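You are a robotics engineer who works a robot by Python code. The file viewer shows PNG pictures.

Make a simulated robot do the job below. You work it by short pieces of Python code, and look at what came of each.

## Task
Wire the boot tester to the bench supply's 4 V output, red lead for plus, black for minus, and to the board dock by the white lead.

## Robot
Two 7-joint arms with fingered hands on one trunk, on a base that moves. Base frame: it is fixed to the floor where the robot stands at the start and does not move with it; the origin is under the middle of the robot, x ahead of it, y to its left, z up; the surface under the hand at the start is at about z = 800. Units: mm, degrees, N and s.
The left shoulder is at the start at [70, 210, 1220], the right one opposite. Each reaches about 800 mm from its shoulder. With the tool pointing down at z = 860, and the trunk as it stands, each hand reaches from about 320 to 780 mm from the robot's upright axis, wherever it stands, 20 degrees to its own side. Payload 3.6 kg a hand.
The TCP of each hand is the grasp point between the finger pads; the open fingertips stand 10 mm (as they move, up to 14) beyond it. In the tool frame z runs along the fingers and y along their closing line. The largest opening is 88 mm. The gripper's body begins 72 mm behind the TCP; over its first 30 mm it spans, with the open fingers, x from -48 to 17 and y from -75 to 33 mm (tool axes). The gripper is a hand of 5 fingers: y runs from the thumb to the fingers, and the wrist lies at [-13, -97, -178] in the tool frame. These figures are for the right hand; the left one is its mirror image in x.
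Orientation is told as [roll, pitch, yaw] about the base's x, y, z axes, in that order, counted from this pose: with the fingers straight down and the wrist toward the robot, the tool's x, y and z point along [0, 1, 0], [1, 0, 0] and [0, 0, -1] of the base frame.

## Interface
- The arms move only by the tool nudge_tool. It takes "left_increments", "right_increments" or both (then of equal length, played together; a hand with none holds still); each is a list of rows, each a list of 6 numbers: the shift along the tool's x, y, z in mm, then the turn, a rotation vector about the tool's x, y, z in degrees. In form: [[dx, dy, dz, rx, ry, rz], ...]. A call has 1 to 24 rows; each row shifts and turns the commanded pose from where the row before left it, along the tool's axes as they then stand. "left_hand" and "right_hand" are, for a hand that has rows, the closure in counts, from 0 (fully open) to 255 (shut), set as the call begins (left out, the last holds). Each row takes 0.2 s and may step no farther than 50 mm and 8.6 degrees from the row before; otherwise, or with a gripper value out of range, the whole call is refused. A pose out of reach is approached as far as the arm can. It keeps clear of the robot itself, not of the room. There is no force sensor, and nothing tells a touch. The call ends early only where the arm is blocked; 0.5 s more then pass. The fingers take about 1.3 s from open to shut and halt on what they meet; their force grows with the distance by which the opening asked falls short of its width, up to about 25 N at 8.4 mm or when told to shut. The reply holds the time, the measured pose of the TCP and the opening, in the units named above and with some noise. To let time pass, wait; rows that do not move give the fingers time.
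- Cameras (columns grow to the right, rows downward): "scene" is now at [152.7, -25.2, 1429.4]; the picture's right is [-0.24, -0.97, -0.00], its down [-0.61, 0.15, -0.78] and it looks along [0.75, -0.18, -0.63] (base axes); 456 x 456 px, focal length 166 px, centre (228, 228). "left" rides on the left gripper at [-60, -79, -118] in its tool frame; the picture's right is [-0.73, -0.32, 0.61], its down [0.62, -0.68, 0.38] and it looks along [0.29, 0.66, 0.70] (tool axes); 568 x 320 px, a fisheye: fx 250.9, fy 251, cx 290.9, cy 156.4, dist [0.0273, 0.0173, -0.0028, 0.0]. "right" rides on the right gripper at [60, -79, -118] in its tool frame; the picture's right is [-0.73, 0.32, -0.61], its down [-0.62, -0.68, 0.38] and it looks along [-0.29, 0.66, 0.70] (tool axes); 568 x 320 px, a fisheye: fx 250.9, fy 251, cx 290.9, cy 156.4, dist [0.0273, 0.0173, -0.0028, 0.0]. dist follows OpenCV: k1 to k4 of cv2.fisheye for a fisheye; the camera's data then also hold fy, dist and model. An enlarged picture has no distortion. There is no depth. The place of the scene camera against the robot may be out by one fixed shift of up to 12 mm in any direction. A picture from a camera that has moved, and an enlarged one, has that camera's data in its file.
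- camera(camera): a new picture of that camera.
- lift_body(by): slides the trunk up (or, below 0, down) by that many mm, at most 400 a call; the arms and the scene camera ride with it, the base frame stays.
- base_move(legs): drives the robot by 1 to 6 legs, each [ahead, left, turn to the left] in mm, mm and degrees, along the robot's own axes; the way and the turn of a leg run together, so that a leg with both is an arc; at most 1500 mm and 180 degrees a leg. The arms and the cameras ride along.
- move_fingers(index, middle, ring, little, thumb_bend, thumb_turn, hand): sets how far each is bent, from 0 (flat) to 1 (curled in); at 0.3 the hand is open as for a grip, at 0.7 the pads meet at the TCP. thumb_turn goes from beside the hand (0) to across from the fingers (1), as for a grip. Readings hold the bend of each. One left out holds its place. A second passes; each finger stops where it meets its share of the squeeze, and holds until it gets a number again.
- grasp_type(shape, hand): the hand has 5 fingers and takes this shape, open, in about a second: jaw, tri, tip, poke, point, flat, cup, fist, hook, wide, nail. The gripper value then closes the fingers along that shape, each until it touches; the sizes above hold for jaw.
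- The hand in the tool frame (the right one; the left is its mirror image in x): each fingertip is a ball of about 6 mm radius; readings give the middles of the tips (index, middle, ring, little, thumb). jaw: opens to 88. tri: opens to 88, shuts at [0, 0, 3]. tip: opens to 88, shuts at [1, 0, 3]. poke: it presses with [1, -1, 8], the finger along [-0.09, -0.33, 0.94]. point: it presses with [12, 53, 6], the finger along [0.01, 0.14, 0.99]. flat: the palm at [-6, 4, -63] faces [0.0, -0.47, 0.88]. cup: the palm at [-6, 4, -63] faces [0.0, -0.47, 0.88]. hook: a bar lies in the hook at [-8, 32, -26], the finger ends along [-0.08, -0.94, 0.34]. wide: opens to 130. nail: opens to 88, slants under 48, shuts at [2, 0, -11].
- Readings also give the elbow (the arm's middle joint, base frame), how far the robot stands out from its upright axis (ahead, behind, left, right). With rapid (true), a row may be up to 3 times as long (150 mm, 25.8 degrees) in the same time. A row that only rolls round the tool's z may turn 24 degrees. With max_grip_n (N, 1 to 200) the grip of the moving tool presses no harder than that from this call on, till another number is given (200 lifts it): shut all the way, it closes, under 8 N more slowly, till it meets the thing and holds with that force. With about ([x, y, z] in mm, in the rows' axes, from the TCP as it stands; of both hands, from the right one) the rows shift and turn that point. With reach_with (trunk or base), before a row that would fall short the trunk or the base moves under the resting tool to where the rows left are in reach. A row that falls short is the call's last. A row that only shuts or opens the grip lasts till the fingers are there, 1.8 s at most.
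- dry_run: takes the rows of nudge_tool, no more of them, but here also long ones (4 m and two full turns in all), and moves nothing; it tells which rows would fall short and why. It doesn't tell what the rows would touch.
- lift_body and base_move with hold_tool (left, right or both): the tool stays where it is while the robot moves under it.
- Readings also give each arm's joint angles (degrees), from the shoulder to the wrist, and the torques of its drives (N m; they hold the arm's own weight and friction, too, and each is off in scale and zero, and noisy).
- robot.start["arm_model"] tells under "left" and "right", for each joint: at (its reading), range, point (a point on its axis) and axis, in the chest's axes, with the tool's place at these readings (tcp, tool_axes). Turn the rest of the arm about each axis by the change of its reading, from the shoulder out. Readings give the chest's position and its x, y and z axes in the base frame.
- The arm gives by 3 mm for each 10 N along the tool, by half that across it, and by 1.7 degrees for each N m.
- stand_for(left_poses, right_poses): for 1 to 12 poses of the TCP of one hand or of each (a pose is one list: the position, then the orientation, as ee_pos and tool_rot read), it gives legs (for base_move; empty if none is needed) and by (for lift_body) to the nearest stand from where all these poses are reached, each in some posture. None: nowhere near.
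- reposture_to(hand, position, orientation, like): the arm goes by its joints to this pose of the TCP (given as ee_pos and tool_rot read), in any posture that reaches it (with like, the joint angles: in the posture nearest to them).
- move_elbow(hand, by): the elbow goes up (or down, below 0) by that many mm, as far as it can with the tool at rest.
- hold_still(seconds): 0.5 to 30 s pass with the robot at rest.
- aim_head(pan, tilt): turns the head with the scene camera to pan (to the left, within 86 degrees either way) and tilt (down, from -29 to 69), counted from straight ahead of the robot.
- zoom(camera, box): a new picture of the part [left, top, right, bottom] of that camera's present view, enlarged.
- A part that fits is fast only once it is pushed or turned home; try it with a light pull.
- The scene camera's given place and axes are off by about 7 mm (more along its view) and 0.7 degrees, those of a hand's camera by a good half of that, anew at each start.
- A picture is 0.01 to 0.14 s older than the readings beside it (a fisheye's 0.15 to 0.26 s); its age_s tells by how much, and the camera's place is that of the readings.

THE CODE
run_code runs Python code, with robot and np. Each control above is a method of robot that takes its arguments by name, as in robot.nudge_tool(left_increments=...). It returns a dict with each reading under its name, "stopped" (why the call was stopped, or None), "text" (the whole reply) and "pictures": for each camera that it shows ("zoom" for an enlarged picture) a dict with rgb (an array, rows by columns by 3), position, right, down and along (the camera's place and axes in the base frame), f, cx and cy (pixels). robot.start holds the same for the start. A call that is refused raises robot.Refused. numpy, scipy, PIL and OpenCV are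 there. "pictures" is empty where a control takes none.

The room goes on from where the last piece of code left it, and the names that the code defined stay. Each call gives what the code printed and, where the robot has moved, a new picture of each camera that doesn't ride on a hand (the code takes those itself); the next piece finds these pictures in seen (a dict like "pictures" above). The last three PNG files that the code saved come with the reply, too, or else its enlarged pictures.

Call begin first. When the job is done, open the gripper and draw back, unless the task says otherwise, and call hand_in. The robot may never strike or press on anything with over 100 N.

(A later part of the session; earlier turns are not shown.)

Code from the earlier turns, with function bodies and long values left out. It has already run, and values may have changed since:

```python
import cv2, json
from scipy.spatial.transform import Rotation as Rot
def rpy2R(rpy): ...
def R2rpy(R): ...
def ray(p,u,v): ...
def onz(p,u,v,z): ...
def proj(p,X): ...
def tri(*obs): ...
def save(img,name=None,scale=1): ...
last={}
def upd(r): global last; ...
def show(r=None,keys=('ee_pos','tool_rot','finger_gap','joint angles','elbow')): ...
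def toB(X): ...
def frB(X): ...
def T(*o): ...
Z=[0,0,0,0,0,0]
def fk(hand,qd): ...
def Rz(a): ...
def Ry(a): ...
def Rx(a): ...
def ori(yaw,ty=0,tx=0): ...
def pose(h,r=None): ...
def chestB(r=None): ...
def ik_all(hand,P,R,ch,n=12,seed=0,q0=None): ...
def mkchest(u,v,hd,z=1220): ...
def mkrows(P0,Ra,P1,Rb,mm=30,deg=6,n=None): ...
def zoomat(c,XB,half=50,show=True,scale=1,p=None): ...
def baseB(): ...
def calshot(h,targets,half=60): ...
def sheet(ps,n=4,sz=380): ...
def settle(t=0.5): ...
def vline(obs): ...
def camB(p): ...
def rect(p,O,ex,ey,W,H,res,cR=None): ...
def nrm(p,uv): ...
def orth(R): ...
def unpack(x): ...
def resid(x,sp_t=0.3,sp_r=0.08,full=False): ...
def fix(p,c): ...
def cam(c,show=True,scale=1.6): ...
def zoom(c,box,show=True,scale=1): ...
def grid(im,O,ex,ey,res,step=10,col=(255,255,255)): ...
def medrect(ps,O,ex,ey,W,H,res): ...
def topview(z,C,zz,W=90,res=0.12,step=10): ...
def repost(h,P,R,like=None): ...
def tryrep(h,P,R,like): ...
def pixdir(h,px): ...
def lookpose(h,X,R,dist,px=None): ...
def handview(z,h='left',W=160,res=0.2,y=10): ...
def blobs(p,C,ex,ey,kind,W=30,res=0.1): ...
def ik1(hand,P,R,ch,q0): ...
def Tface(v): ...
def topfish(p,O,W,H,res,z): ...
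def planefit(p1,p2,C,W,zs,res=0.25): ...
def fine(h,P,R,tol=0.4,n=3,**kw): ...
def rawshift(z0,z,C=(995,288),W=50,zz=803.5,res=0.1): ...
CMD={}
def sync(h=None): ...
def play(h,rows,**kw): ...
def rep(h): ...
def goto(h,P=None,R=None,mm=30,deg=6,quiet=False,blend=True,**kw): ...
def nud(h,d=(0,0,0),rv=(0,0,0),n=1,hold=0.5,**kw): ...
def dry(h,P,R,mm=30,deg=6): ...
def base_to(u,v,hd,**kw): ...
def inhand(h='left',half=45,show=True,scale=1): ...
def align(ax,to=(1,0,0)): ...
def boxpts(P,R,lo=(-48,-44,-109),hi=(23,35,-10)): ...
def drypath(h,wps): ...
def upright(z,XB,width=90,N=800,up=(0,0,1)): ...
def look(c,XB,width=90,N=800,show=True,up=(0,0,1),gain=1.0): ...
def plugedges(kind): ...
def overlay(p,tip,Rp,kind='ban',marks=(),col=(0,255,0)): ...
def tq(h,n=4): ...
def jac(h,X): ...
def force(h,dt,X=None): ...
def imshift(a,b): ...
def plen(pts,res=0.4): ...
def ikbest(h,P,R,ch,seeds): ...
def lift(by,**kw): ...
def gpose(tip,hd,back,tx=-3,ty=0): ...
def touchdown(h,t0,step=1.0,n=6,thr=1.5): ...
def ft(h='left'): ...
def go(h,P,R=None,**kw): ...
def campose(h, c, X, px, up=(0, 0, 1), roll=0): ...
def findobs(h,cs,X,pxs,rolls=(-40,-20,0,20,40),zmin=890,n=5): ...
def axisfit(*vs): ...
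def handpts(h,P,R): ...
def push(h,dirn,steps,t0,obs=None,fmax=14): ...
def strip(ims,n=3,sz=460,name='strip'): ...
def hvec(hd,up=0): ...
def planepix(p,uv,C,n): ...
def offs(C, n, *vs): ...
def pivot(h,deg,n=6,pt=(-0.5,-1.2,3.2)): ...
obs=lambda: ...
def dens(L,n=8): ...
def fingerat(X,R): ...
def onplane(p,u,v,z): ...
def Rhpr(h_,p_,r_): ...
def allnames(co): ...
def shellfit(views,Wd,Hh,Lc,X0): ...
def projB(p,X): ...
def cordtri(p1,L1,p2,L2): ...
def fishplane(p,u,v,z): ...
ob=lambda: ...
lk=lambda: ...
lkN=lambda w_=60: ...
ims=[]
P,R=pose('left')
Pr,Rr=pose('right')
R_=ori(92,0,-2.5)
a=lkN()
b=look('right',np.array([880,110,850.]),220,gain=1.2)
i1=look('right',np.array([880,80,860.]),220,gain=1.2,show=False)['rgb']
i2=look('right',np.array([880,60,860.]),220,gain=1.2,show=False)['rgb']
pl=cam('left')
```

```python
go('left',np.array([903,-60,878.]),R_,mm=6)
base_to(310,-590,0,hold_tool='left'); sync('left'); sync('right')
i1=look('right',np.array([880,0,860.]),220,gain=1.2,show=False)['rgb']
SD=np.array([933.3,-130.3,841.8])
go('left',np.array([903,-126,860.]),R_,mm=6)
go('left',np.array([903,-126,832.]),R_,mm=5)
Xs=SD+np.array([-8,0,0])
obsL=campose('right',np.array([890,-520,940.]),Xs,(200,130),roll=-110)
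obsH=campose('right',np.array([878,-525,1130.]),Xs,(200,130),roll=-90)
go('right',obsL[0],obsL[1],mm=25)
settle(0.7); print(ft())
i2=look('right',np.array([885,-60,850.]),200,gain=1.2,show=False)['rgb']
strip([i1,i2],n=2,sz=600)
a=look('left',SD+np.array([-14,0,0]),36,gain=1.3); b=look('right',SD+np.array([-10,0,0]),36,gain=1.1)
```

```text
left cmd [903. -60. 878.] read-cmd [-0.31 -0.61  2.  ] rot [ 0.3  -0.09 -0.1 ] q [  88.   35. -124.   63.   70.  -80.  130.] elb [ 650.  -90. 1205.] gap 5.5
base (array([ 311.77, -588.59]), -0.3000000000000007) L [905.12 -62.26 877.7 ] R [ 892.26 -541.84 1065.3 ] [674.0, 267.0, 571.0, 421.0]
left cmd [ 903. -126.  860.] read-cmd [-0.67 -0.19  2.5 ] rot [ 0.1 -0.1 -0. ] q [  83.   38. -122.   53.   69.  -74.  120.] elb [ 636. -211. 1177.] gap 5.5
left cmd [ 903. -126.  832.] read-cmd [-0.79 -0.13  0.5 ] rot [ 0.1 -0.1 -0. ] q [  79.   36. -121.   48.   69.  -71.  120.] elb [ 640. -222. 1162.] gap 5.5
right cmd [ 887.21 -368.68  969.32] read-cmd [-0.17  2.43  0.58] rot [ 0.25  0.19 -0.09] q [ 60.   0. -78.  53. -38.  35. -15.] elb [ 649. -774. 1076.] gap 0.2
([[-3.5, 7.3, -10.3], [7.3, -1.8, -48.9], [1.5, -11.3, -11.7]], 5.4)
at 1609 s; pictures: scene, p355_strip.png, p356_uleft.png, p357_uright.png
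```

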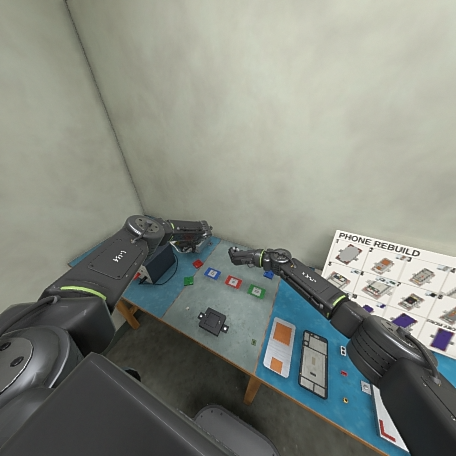

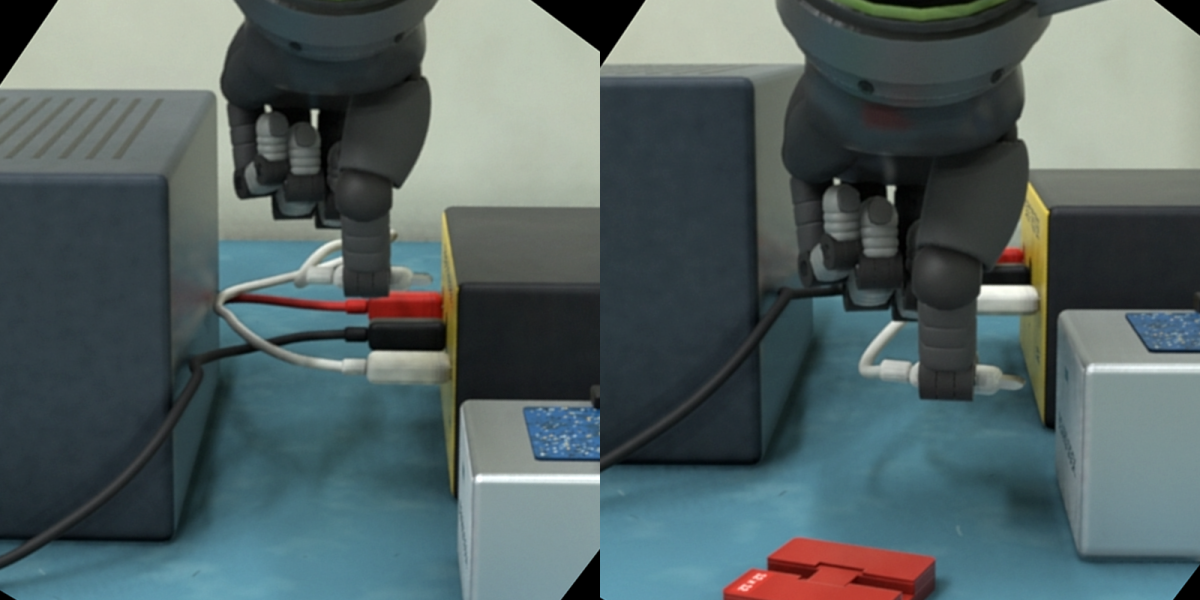

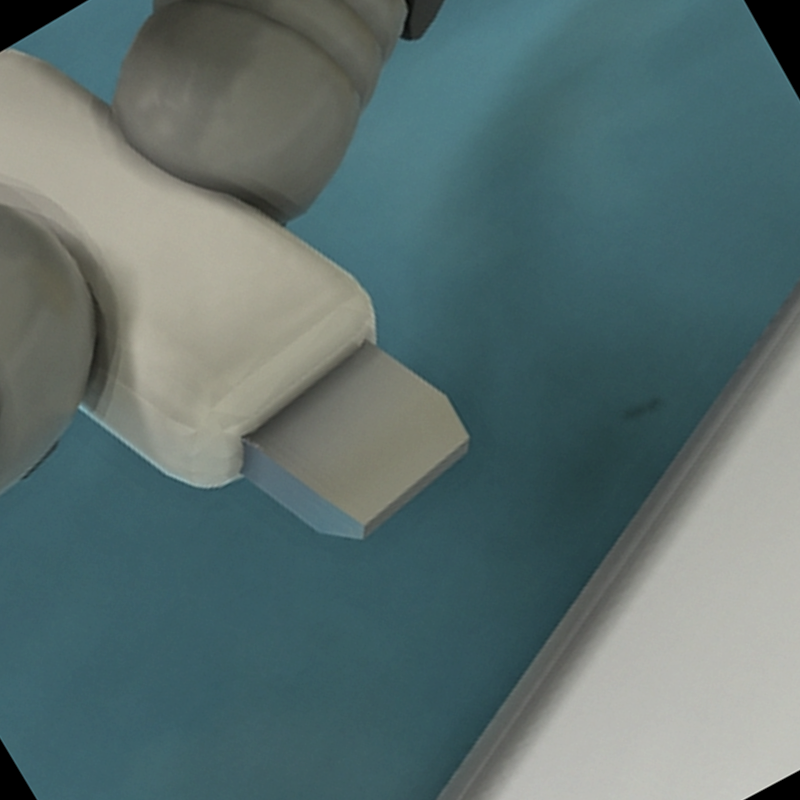

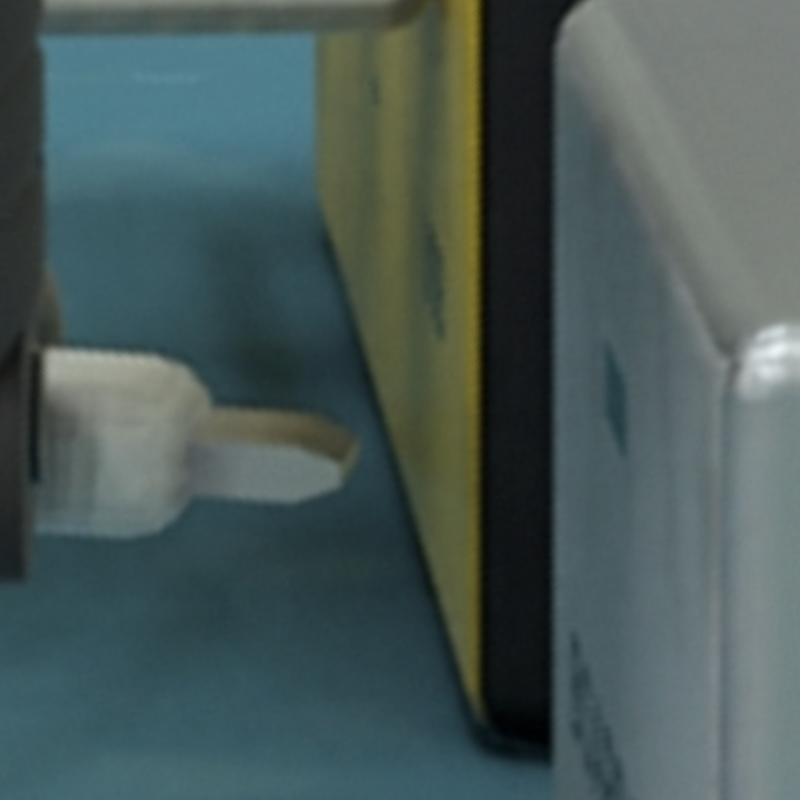

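```python
xs=shellfit([(a,{'A':(243,440),'B':(325,497),'C':(322,533),'D':(445,394),'E':(367,340),'F':(243,474)}),(b,{'A':(192,441),'B':(296,448),'C':(293,503),'D':(312,413),'E':(212,407),'F':(190,495)})],8.3,2.6,4.7,SD+np.array([-18,0,0]))
P,R=pose('left')
Rp=Rhpr(*xs[3:6]); Rt_=Rhpr(-0.7,0,0)
Pc0,Rc0=CMD['left']; Pc0=np.array(Pc0)
Rn=Rt_@Rp.T@Rc0
tipw=xs[:3]+Rp@np.array([7,0,0]); tt=R.T@(tipw-P); print(tipw,tt)
Pn=SD+np.array([-6,0,0])-Rn@tt
print(Pn, np.round(Rot.from_matrix(Rn@Rc0.T).as_rotvec(degrees=True),1))
print(dry('left',Pn,Rn)); print(ik1('left',Pn,Rn,chestB(),np.array(last['left_joint angles'])))
print({k:np.round(v).tolist() for k,v in handpts('left',Pn+np.array([13,0,0]),Rn).items()})
```

```text
front [ 915.01 -131.95  840.38] hd,pitch,roll(left up) [-10.1  -3.   -3.5] Lc 4.67 rms 1.1 shifts [  5.  -1. -19.   8.]
[ 921.9  -133.18  840.01] [-19.76  -7.68  -8.23]
[ 906.8  -125.8   833.04] [ 3.2 -3.4  9.3]
every row is in reach
(array([  77.69,   30.48, -122.92,   40.75,   71.55,  -74.18,  127.58]), np.float64(0.00851728716451634), 6.816431733715973, array([ 649.32, -240.61, 1150.1 ]))
{'ringPIP': [884.0, -125.0, 856.0], 'litPIP': [874.0, -130.0, 865.0], 'litMCP': [868.0, -128.0, 903.0], 'idxDIP': [929.0, -99.0, 843.0], 'idxPIP': [927.0, -91.0, 864.0], 'idxMCP': [931.0, -110.0, 904.0], 'thbase': [946.0, -172.0, 895.0], 'cam': [989.0, -203.0, 947.0]}
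at 1609 s; pictures: scene
```

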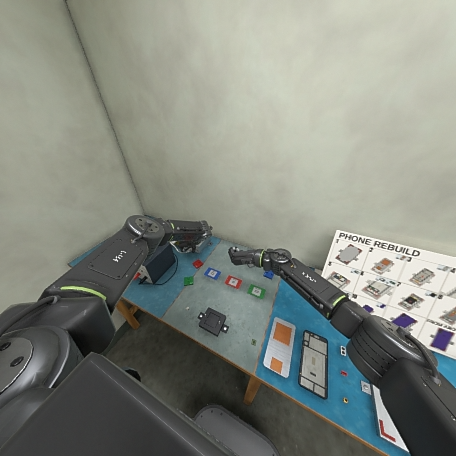

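```python
Rt_=Rhpr(-3.2,0,0)
Rn=Rt_@Rp.T@Rc0
Pn=SD+np.array([-4.5,0,0])-Rn@tt
go('left',Pn,Rn,mm=2,deg=1.5)
settle(0.7); print(ft())
a=look('left',SD+np.array([-10,0,0]),30,gain=1.3)
b=look('right',SD+np.array([-6,0,0]),28,gain=1.1)
go('right',obsH[0],obsH[1],mm=25)
settle(0.7)
c=look('right',SD+np.array([-6,0,0]),28,gain=1.1)
```

```text
left cmd [ 908.51 -124.91  833.04] read-cmd [-2.21  0.95  0.06] rot [-0.12  0.24  0.04] q [  77.   32. -120.   43.   68.  -74.  126.] elb [ 645. -236. 1151.] gap 5.4
([[-3.5, 7.3, -10.3], [7.3, -1.8, -48.9], [0.2, -12.3, -11.6]], 5.4)
right cmd [ 902.8  -375.34 1102.59] read-cmd [-1.77 -0.63  1.21] rot [ 0.03 -0.11  0.01] q [  98.   -0. -104.   62.  -35.   34.   45.] elb [ 686. -772. 1260.] gap 0.2
at 1614 s; pictures: scene, p358_uleft.png, p359_uright.png, p360_uright.png
```

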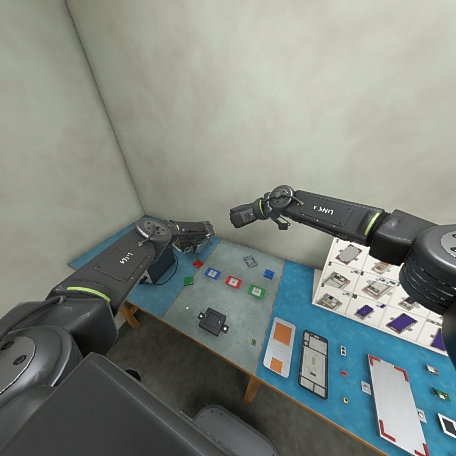

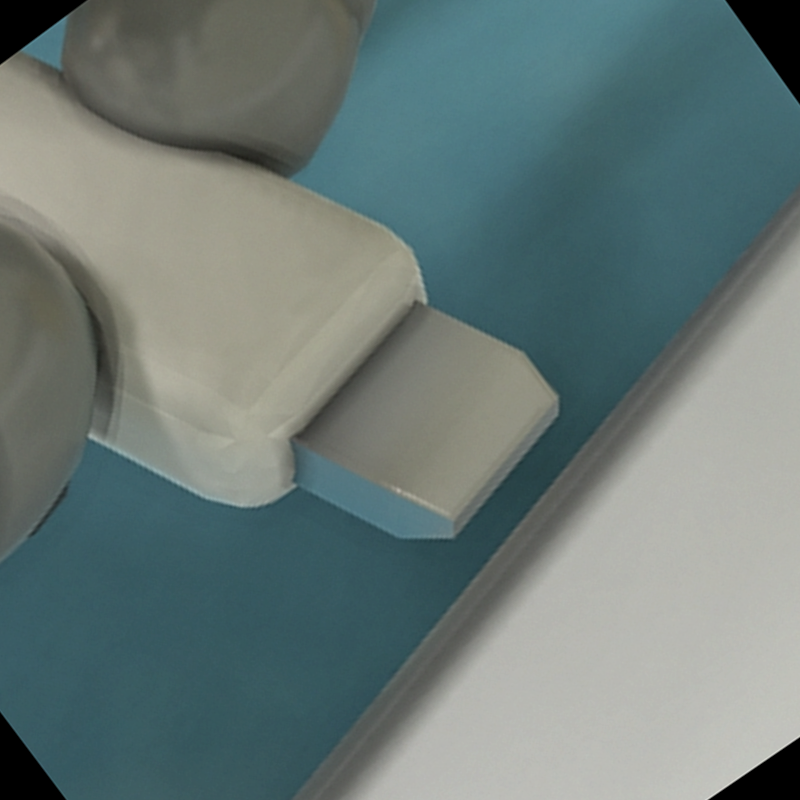

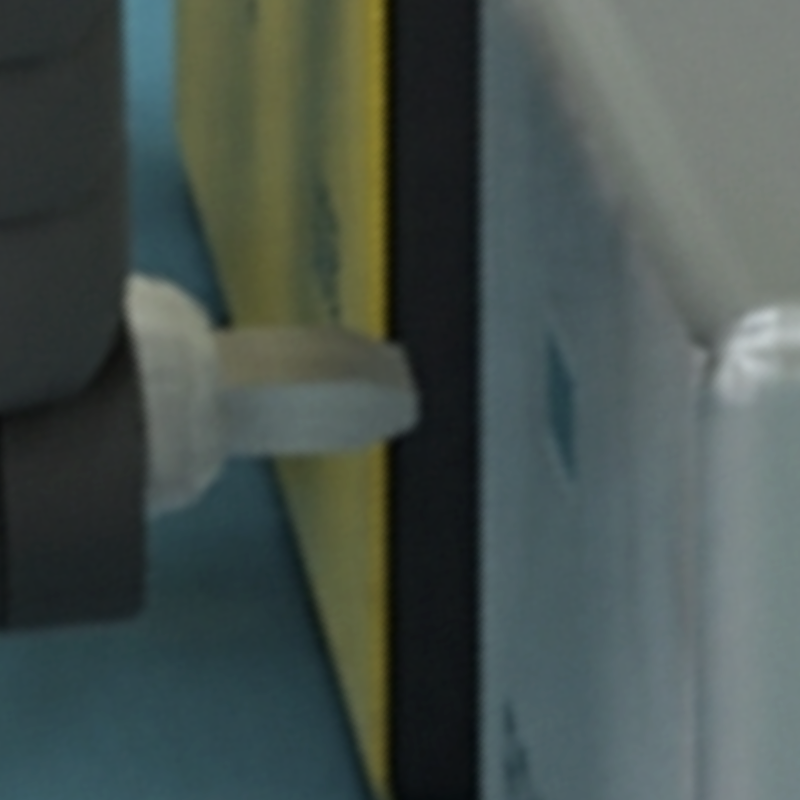

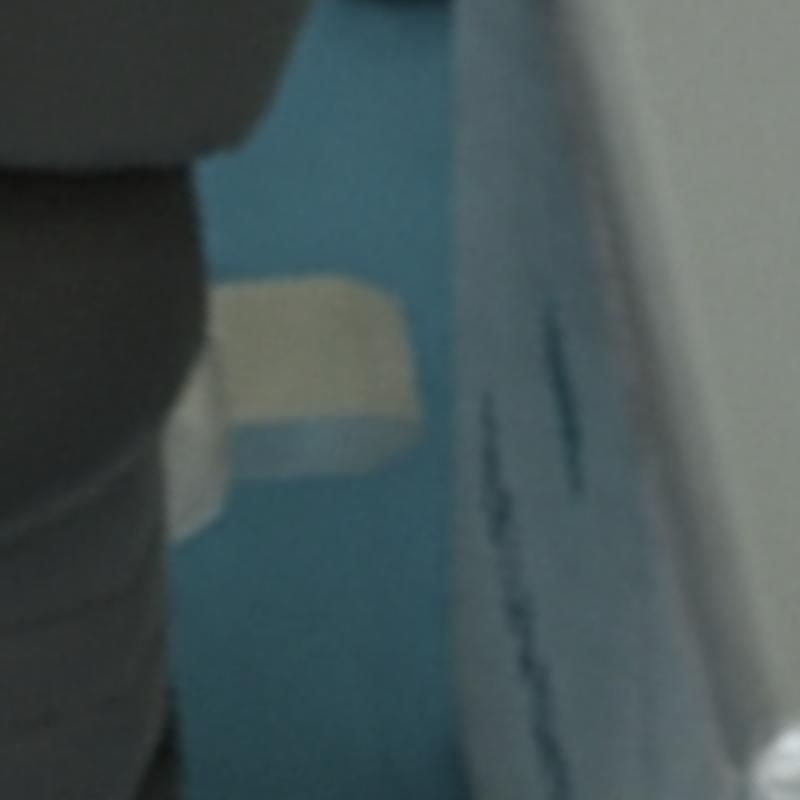

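```python
print(rep('left')); print(rep('right'))
o=offs(SD,hvec(-0.7,0),(b,(412,388),(562,403)),(c,(411,371),(564,400)))
print(o)
```

```text
left cmd [ 908.51 -124.91  833.04] read-cmd [-2.09  1.21  0.26] rot [-0.11  0.14  0.14] q [  77.   32. -120.   43.   68.  -74.  126.] elb [ 645. -236. 1151.] gap 5.4
None
right cmd [ 902.09 -375.59 1103.07] read-cmd [-1.19 -0.32  0.63] rot [-0.04 -0.15  0.01] q [  98.   -0. -104.   62.  -35.   34.   45.] elb [ 686. -772. 1260.] gap 0.2
None
tip - socket [-5.06  2.29  0.11] res [-0.03  0.    0.03 -0.  ]
[-5.06  2.29  0.11]
at 1614 s; pictures: none, as the robot has not moved
```

```python
nud('left',(2.5,-2.29,-0.11),n=2)
rep('left')
c=look('right',SD+[-6,0,0],28)
go('right',obsL[0],obsL[1],mm=25); settle(0.5)
b=look('right',SD+[-6,0,0],28)
```

```text
left cmd [ 911.01 -127.2   832.93] read-cmd [-1.19  0.39  1.67] rot [-0.11  0.14  0.14] q [  77.   31. -120.   41.   68.  -74.  126.] elb [ 645. -240. 1150.] gap 5.4
right cmd [ 887.21 -368.68  969.32] read-cmd [-1.68 -1.23 -0.12] rot [-0.06 -0.07  0.27] q [ 60.   1. -78.  54. -39.  35. -14.] elb [ 653. -775. 1074.] gap 0.2
at 1617 s; pictures: scene, p361_uright.png, p362_uright.png
```

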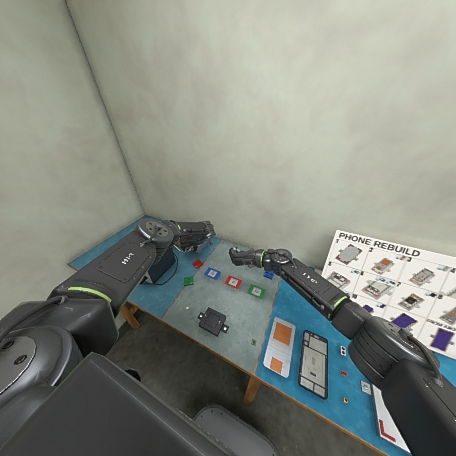

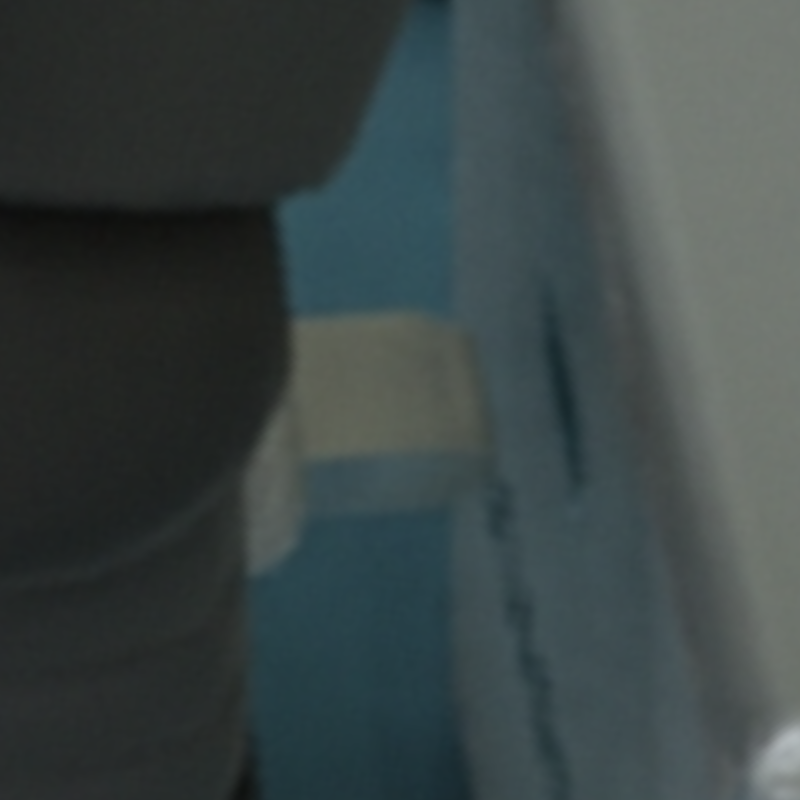

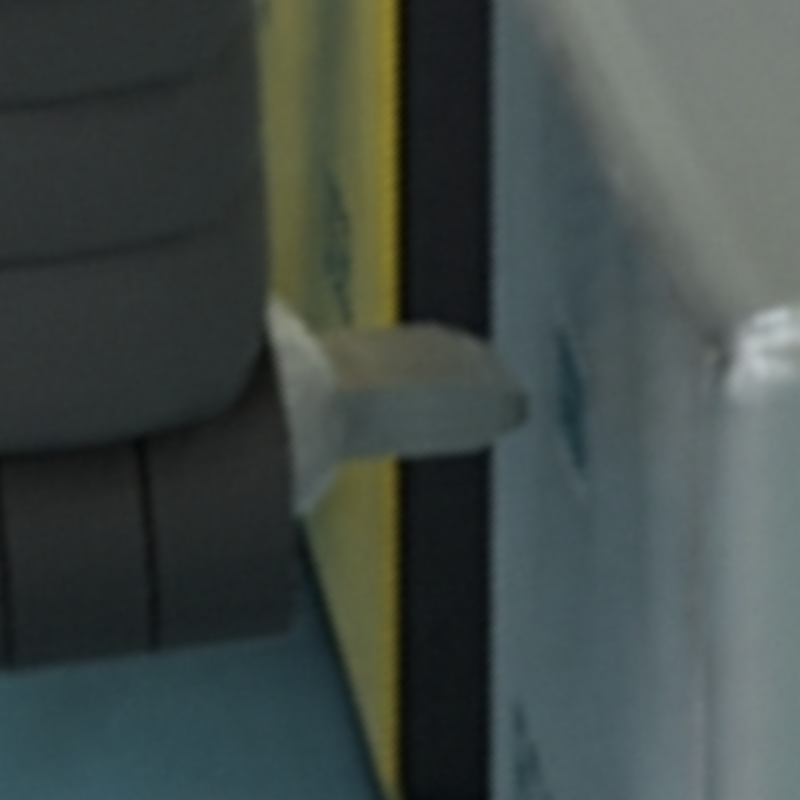

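```python
for nm,p in (('b',b),('c',c)):
    o_,Rc=camB(p); d_=SD-o_; print(nm,o_,d_/np.linalg.norm(d_),np.linalg.norm(d_),'right',Rc[:,0],'down',Rc[:,1])
l=look('left',SD+[-6,0,0],40,gain=1.5)
cam('left')
```

```text
b [ 889.21 -523.53  937.93] [ 0.11  0.97 -0.24] 407.202742811805 right [ 1.  -0.1  0. ] down [-0.02 -0.24 -0.97]
c [ 874.66 -528.5  1129.25] [ 0.12  0.81 -0.58] 494.6017100825634 right [ 0.99 -0.13  0.  ] down [-0.08 -0.58 -0.81]
at 1617 s; pictures: p363_uleft.png, p364_left.png
```

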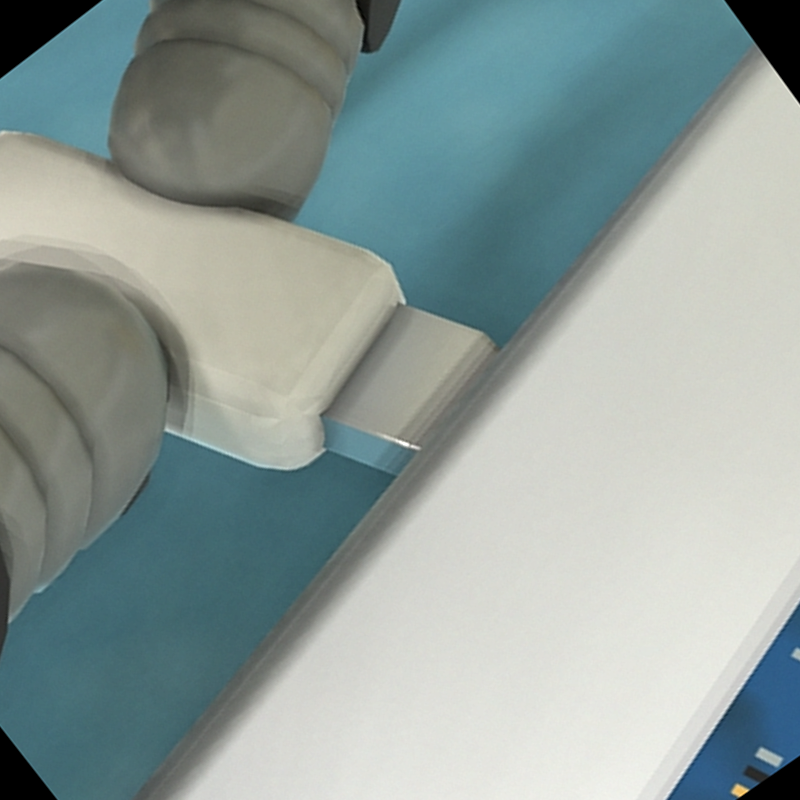

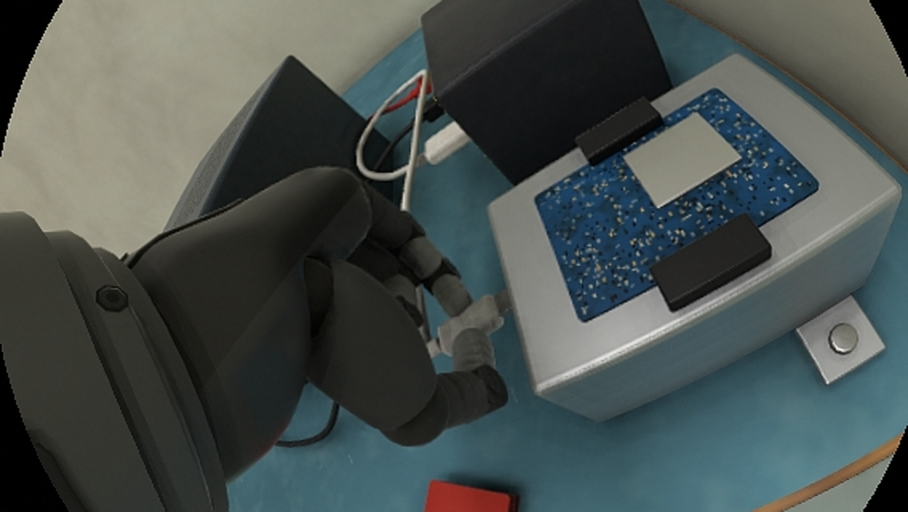

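```python
def both(w=20):
    r_=look('right',SD+[-3,0,0],w,show=False,gain=1.8); l_=look('left',SD+[4,0,6],50,show=False,gain=1.0); lf=cam('left',False)
    return r_,l_,lf
b1,lb1,fb1=both(); print(chestB())
go('right',obsH[0],obsH[1],mm=25); settle(0.7)
c1,lc1,fc1=both(); print(chestB())
go('right',obsL[0],obsL[1],mm=25); settle(0.7)
b2,lb2,fb2=both(); print(chestB())
def flow(p,q,roi=(350,70,500,170)):
    g=lambda z:cv2.cvtColor(z['rgb'],cv2.COLOR_RGB2GRAY).astype(np.float32)
    a_,b_=g(p),g(q); m=np.zeros(a_.shape,np.uint8); m[roi[1]:roi[3],roi[0]:roi[2]]=255
    W=np.eye(2,3,dtype=np.float32)
    cc,W=cv2.findTransformECC(a_,b_,W,cv2.MOTION_AFFINE,(3,100,1e-6),m,3)
    p0=np.array([325,190,1.]); return np.round(W@p0-p0[:2],2),round(cc,3)
print(flow(fb1,fc1),flow(fb1,fb2))
save(b1['rgb'],'b1'); save(c1['rgb'],'c1'); save(b2['rgb'],'b2')
```

```text
(array([ 315.67, -586.17, 1225.5 ]), array([[ 1.,  0.,  0.],
       [-0.,  1.,  0.],
       [-0., -0.,  1.]]))
right cmd [ 902.8  -375.34 1102.59] read-cmd [ 1.8  -0.46 -0.79] rot [-0.17 -0.21 -0.01] q [  98.   -1. -105.   61.  -34.   34.   44.] elb [ 687. -764. 1264.] gap 0.2
(array([ 316.59, -588.07, 1228.3 ]), array([[ 1.,  0.,  0.],
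       [-0.,  1.,  0.],
       [-0., -0.,  1.]]))
right cmd [ 887.21 -368.68  969.32] read-cmd [-0.09 -0.63 -0.12] rot [-0.06 -0.07 -0.33] q [ 60.   0. -78.  53. -38.  35. -15.] elb [ 651. -772. 1082.] gap 0.2
(array([ 316.41, -588.14, 1228.3 ]), array([[ 1.,  0.,  0.],
       [-0.,  1.,  0.],
       [-0., -0.,  1.]]))
(array([-0.14,  0.03]), 1.0) (array([-0.16,  0.04]), 1.0)
at 1622 s; pictures: scene, p365_b1.png, p366_c1.png, p367_b2.png
```

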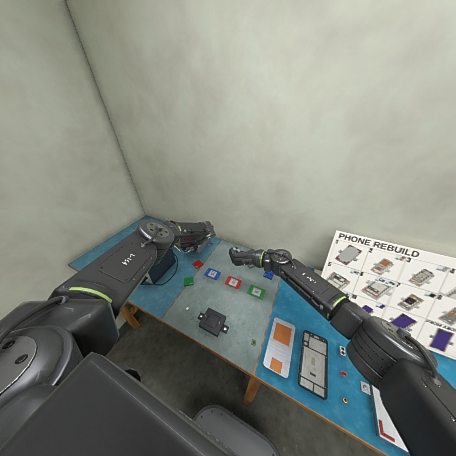

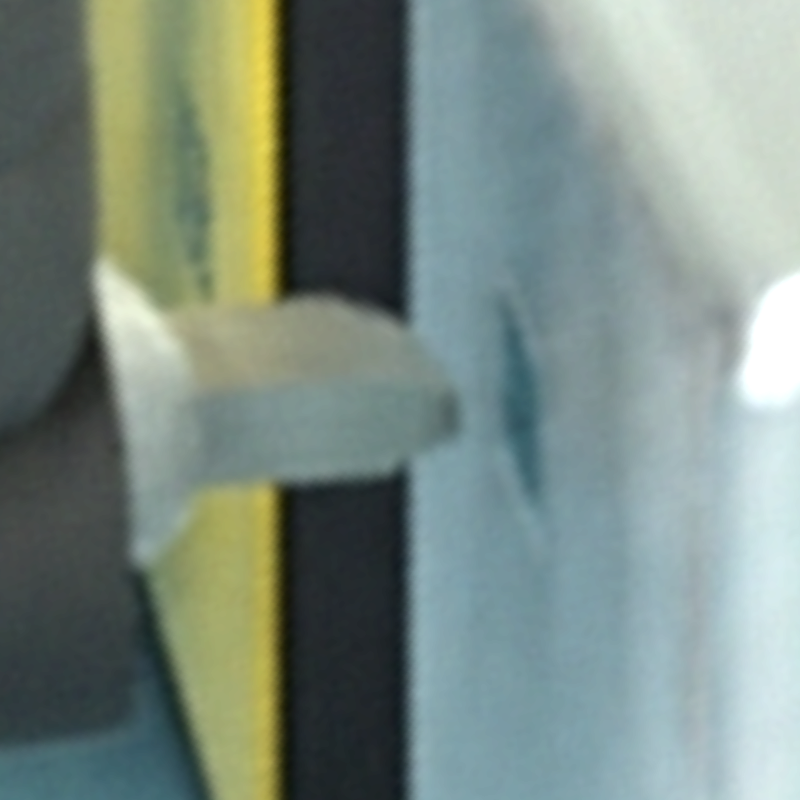

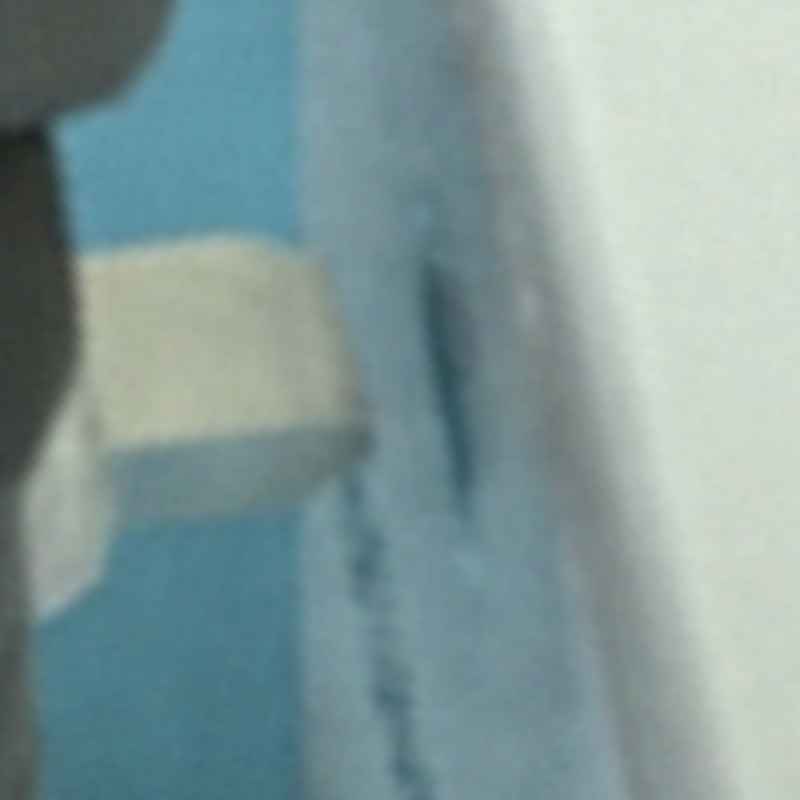

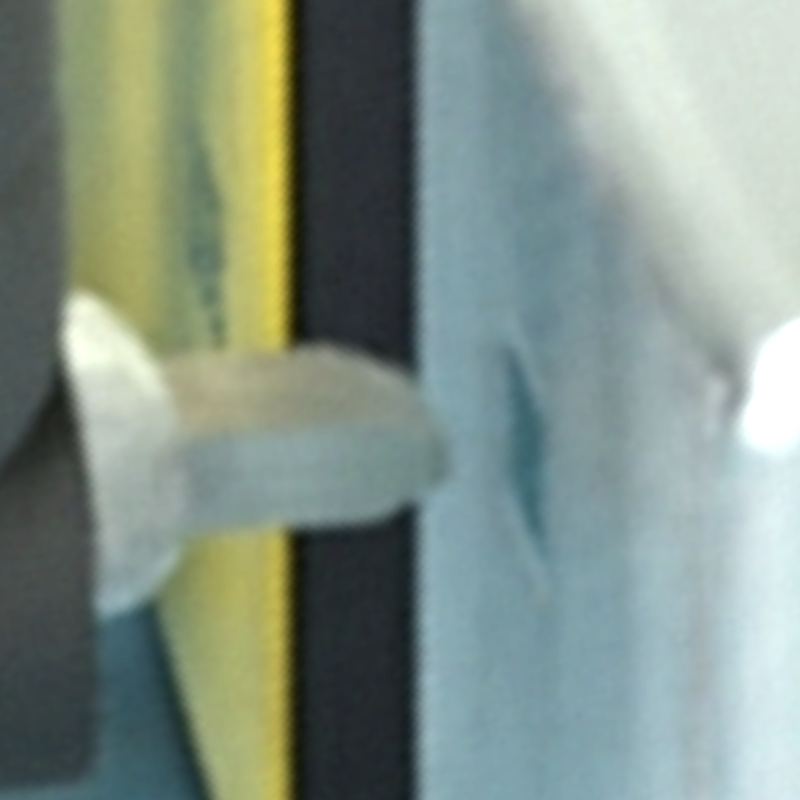

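```python
ZB=[275,70,445,240]
def zl(): return zoom('left',ZB,False)
zref=zl(); print(zref['rgb'].shape,zref['f'])
gry=lambda z:cv2.cvtColor(z['rgb'],cv2.COLOR_RGB2GRAY)
oR,RcR=camB(zref)
def bp(z,uv,zz):
    o_,Rc=camB(z); d_=(Rc@np.c_[(uv[:,0]+.5-z['cx'])/z['f'],(uv[:,1]+.5-z['cy'])/z['f'],np.ones(len(uv))].T).T
    return o_+d_*((zz-o_[2])/d_[:,2])[:,None]
pts=cv2.goodFeaturesToTrack(gry(zref),400,0.05,8).reshape(-1,2)
X3=bp(zref,pts,855.5)
col=cv2.blur(zref['rgb'],(21,21)).astype(float)[pts[:,1].astype(int),pts[:,0].astype(int)]
keep=(X3[:,0]>940)&(col[:,2]>col[:,0]*1.5)&(X3[:,1]>-162)&(X3[:,1]<-100)
pts=pts[keep]; X3=X3[keep]; print(len(pts),X3.min(0),X3.max(0))
tipref=SD+np.array([-2.2,0,0]); tipcam=RcR.T@(tipref-oR)
def track(z=None):
    z=z or zl()
    q,st,er=cv2.calcOpticalFlowPyrLK(gry(zref),gry(z),pts.astype(np.float32),None,winSize=(25,25),maxLevel=4)
    ok=st.ravel()==1; K=np.array([[z['f'],0,z['cx']-.5],[0,z['f'],z['cy']-.5],[0,0,1.]])
    rv=cv2.Rodrigues(RcR.T)[0]; tv=(-RcR.T@(oR-tipref)).reshape(3,1)
    for it in range(3):
        _,rv,tv=cv2.solvePnP(X3[ok]-tipref,q[ok].astype(float),K,None,rv,tv,True)
        e=np.linalg.norm(cv2.projectPoints(X3-tipref,rv,tv,K,None)[0].reshape(-1,2)-q,axis=1); ok&=e<max(3*np.median(e[ok]),0.4)
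    Rm=cv2.Rodrigues(rv)[0]; d_=Rm.T@(tipcam-tv.ravel())
    print('tip moved',np.round(d_,2),'rot',np.round(Rot.from_matrix(Rm.T@RcR.T).as_rotvec(degrees=True),2),'n',ok.sum(),'e',round(float(np.median(e)),2))
    return d_
track(); settle(0.5); track()
im=zref['rgb'].copy()
for p_ in pts: cv2.circle(im,tuple(p_.astype(int)),3,(255,0,0),1)
save(im,'ref'); strip([lb1['rgb'],lc1['rgb'],lb2['rgb']])
```

```text
(568, 568, 3) 712.9
189 [ 954.07 -155.06  855.5 ] [1015.43 -108.41  855.5 ]
tip moved [-0. -0.  0.] rot [0. 0. 0.] n 189 e 0.01
tip moved [-0.01  0.    0.06] rot [-0.  0. -0.] n 189 e 0.04
at 1622 s; pictures: scene, p368_ref.png, p369_strip.png
```

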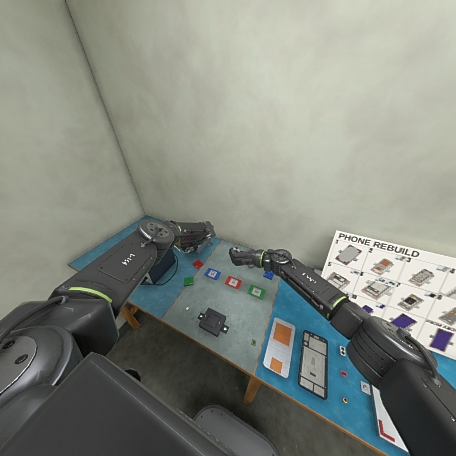

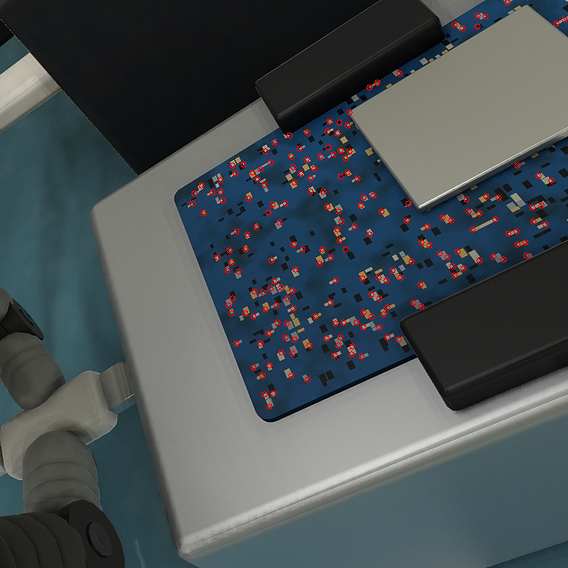

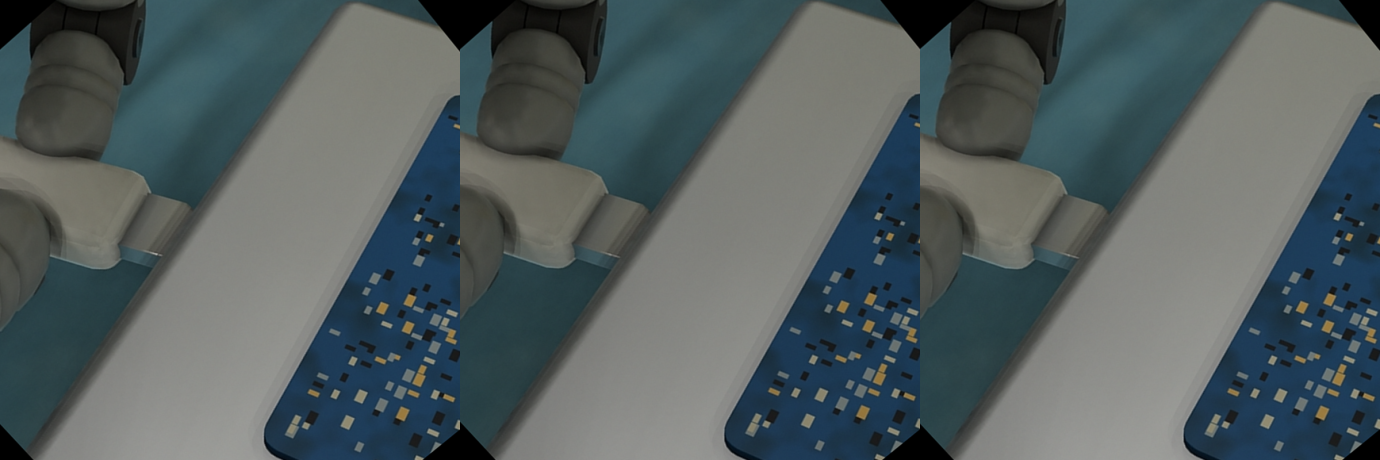

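```python
PB=[270,170,330,230]
def zp(): return zoom('left',PB,False)
p0=zp(); print(p0['rgb'].shape,p0['f'])
settle(1.5); p1=zp(); track()
r_=look('right',SD+[-3,0,0],20,gain=1.8)
g0,g1=gry(p0),gry(p1)
save(np.hstack([np.dstack([g0,g1,g1]).astype(float).__mul__(1.6).clip(0,255),np.clip(p1['rgb']*1.6,0,255)]),'creep')
print(last['left_fingers'] if 'left_fingers' in last else [k for k in last if 'left' in k])
```

```text
(568, 568, 3) 2118.9
tip moved [-0.   -0.    0.06] rot [ 0. -0. -0.] n 189 e 0.01
['left_ee_pos', 'left_tool_rot', 'left_finger_gap', 'left_shape', 'left_bend', 'left_fingertips', 'left_joint angles', 'left_joint torques', 'left_elbow', 'trunk travel left (down, up)']
at 1624 s; pictures: scene, p370_uright.png, p371_creep.png
```

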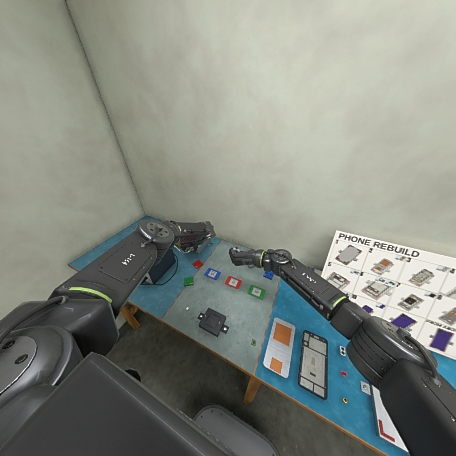

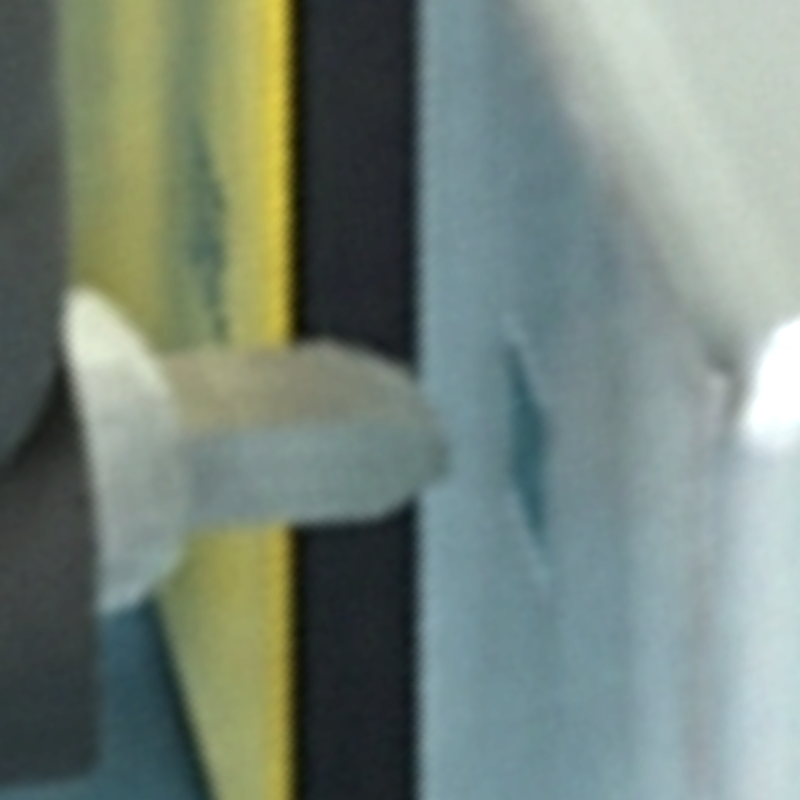

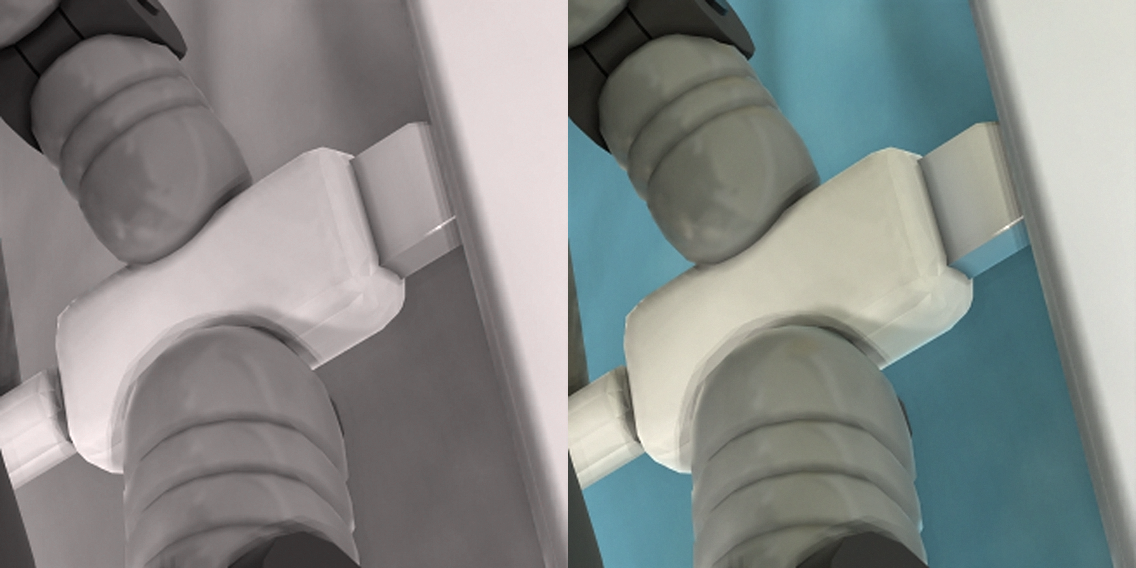

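```python
nud('left',(0.6,-1.5,-0.25),n=2); track()
b1=look('right',SD+[-3,0,0],20,gain=1.8)
go('right',obsH[0],obsH[1],mm=25); settle(0.7); track()
c1=look('right',SD+[-3,0,0],20,gain=1.8)
p2=zp(); g0,g1=gry(p1),gry(p2)
save(np.hstack([np.dstack([g0,g1,g1]).astype(float).__mul__(1.6).clip(0,255),np.clip(p2['rgb']*1.6,0,255)]),'creep')
```

```text
tip moved [ 0.38 -2.12  0.04] rot [-0.01  0.02 -0.  ] n 188 e 0.09
right cmd [ 902.8  -375.34 1102.59] read-cmd [0.9  2.51 1.01] rot [0.14 0.18 0.09] q [  97.   -1. -103.   60.  -36.   35.   45.] elb [ 687. -767. 1260.] gap 0.2
tip moved [ 0.41 -2.04  0.09] rot [-0.02  0.01 -0.  ] n 188 e 0.09
at 1628 s; pictures: scene, p372_uright.png, p373_uright.png, p374_creep.png
```

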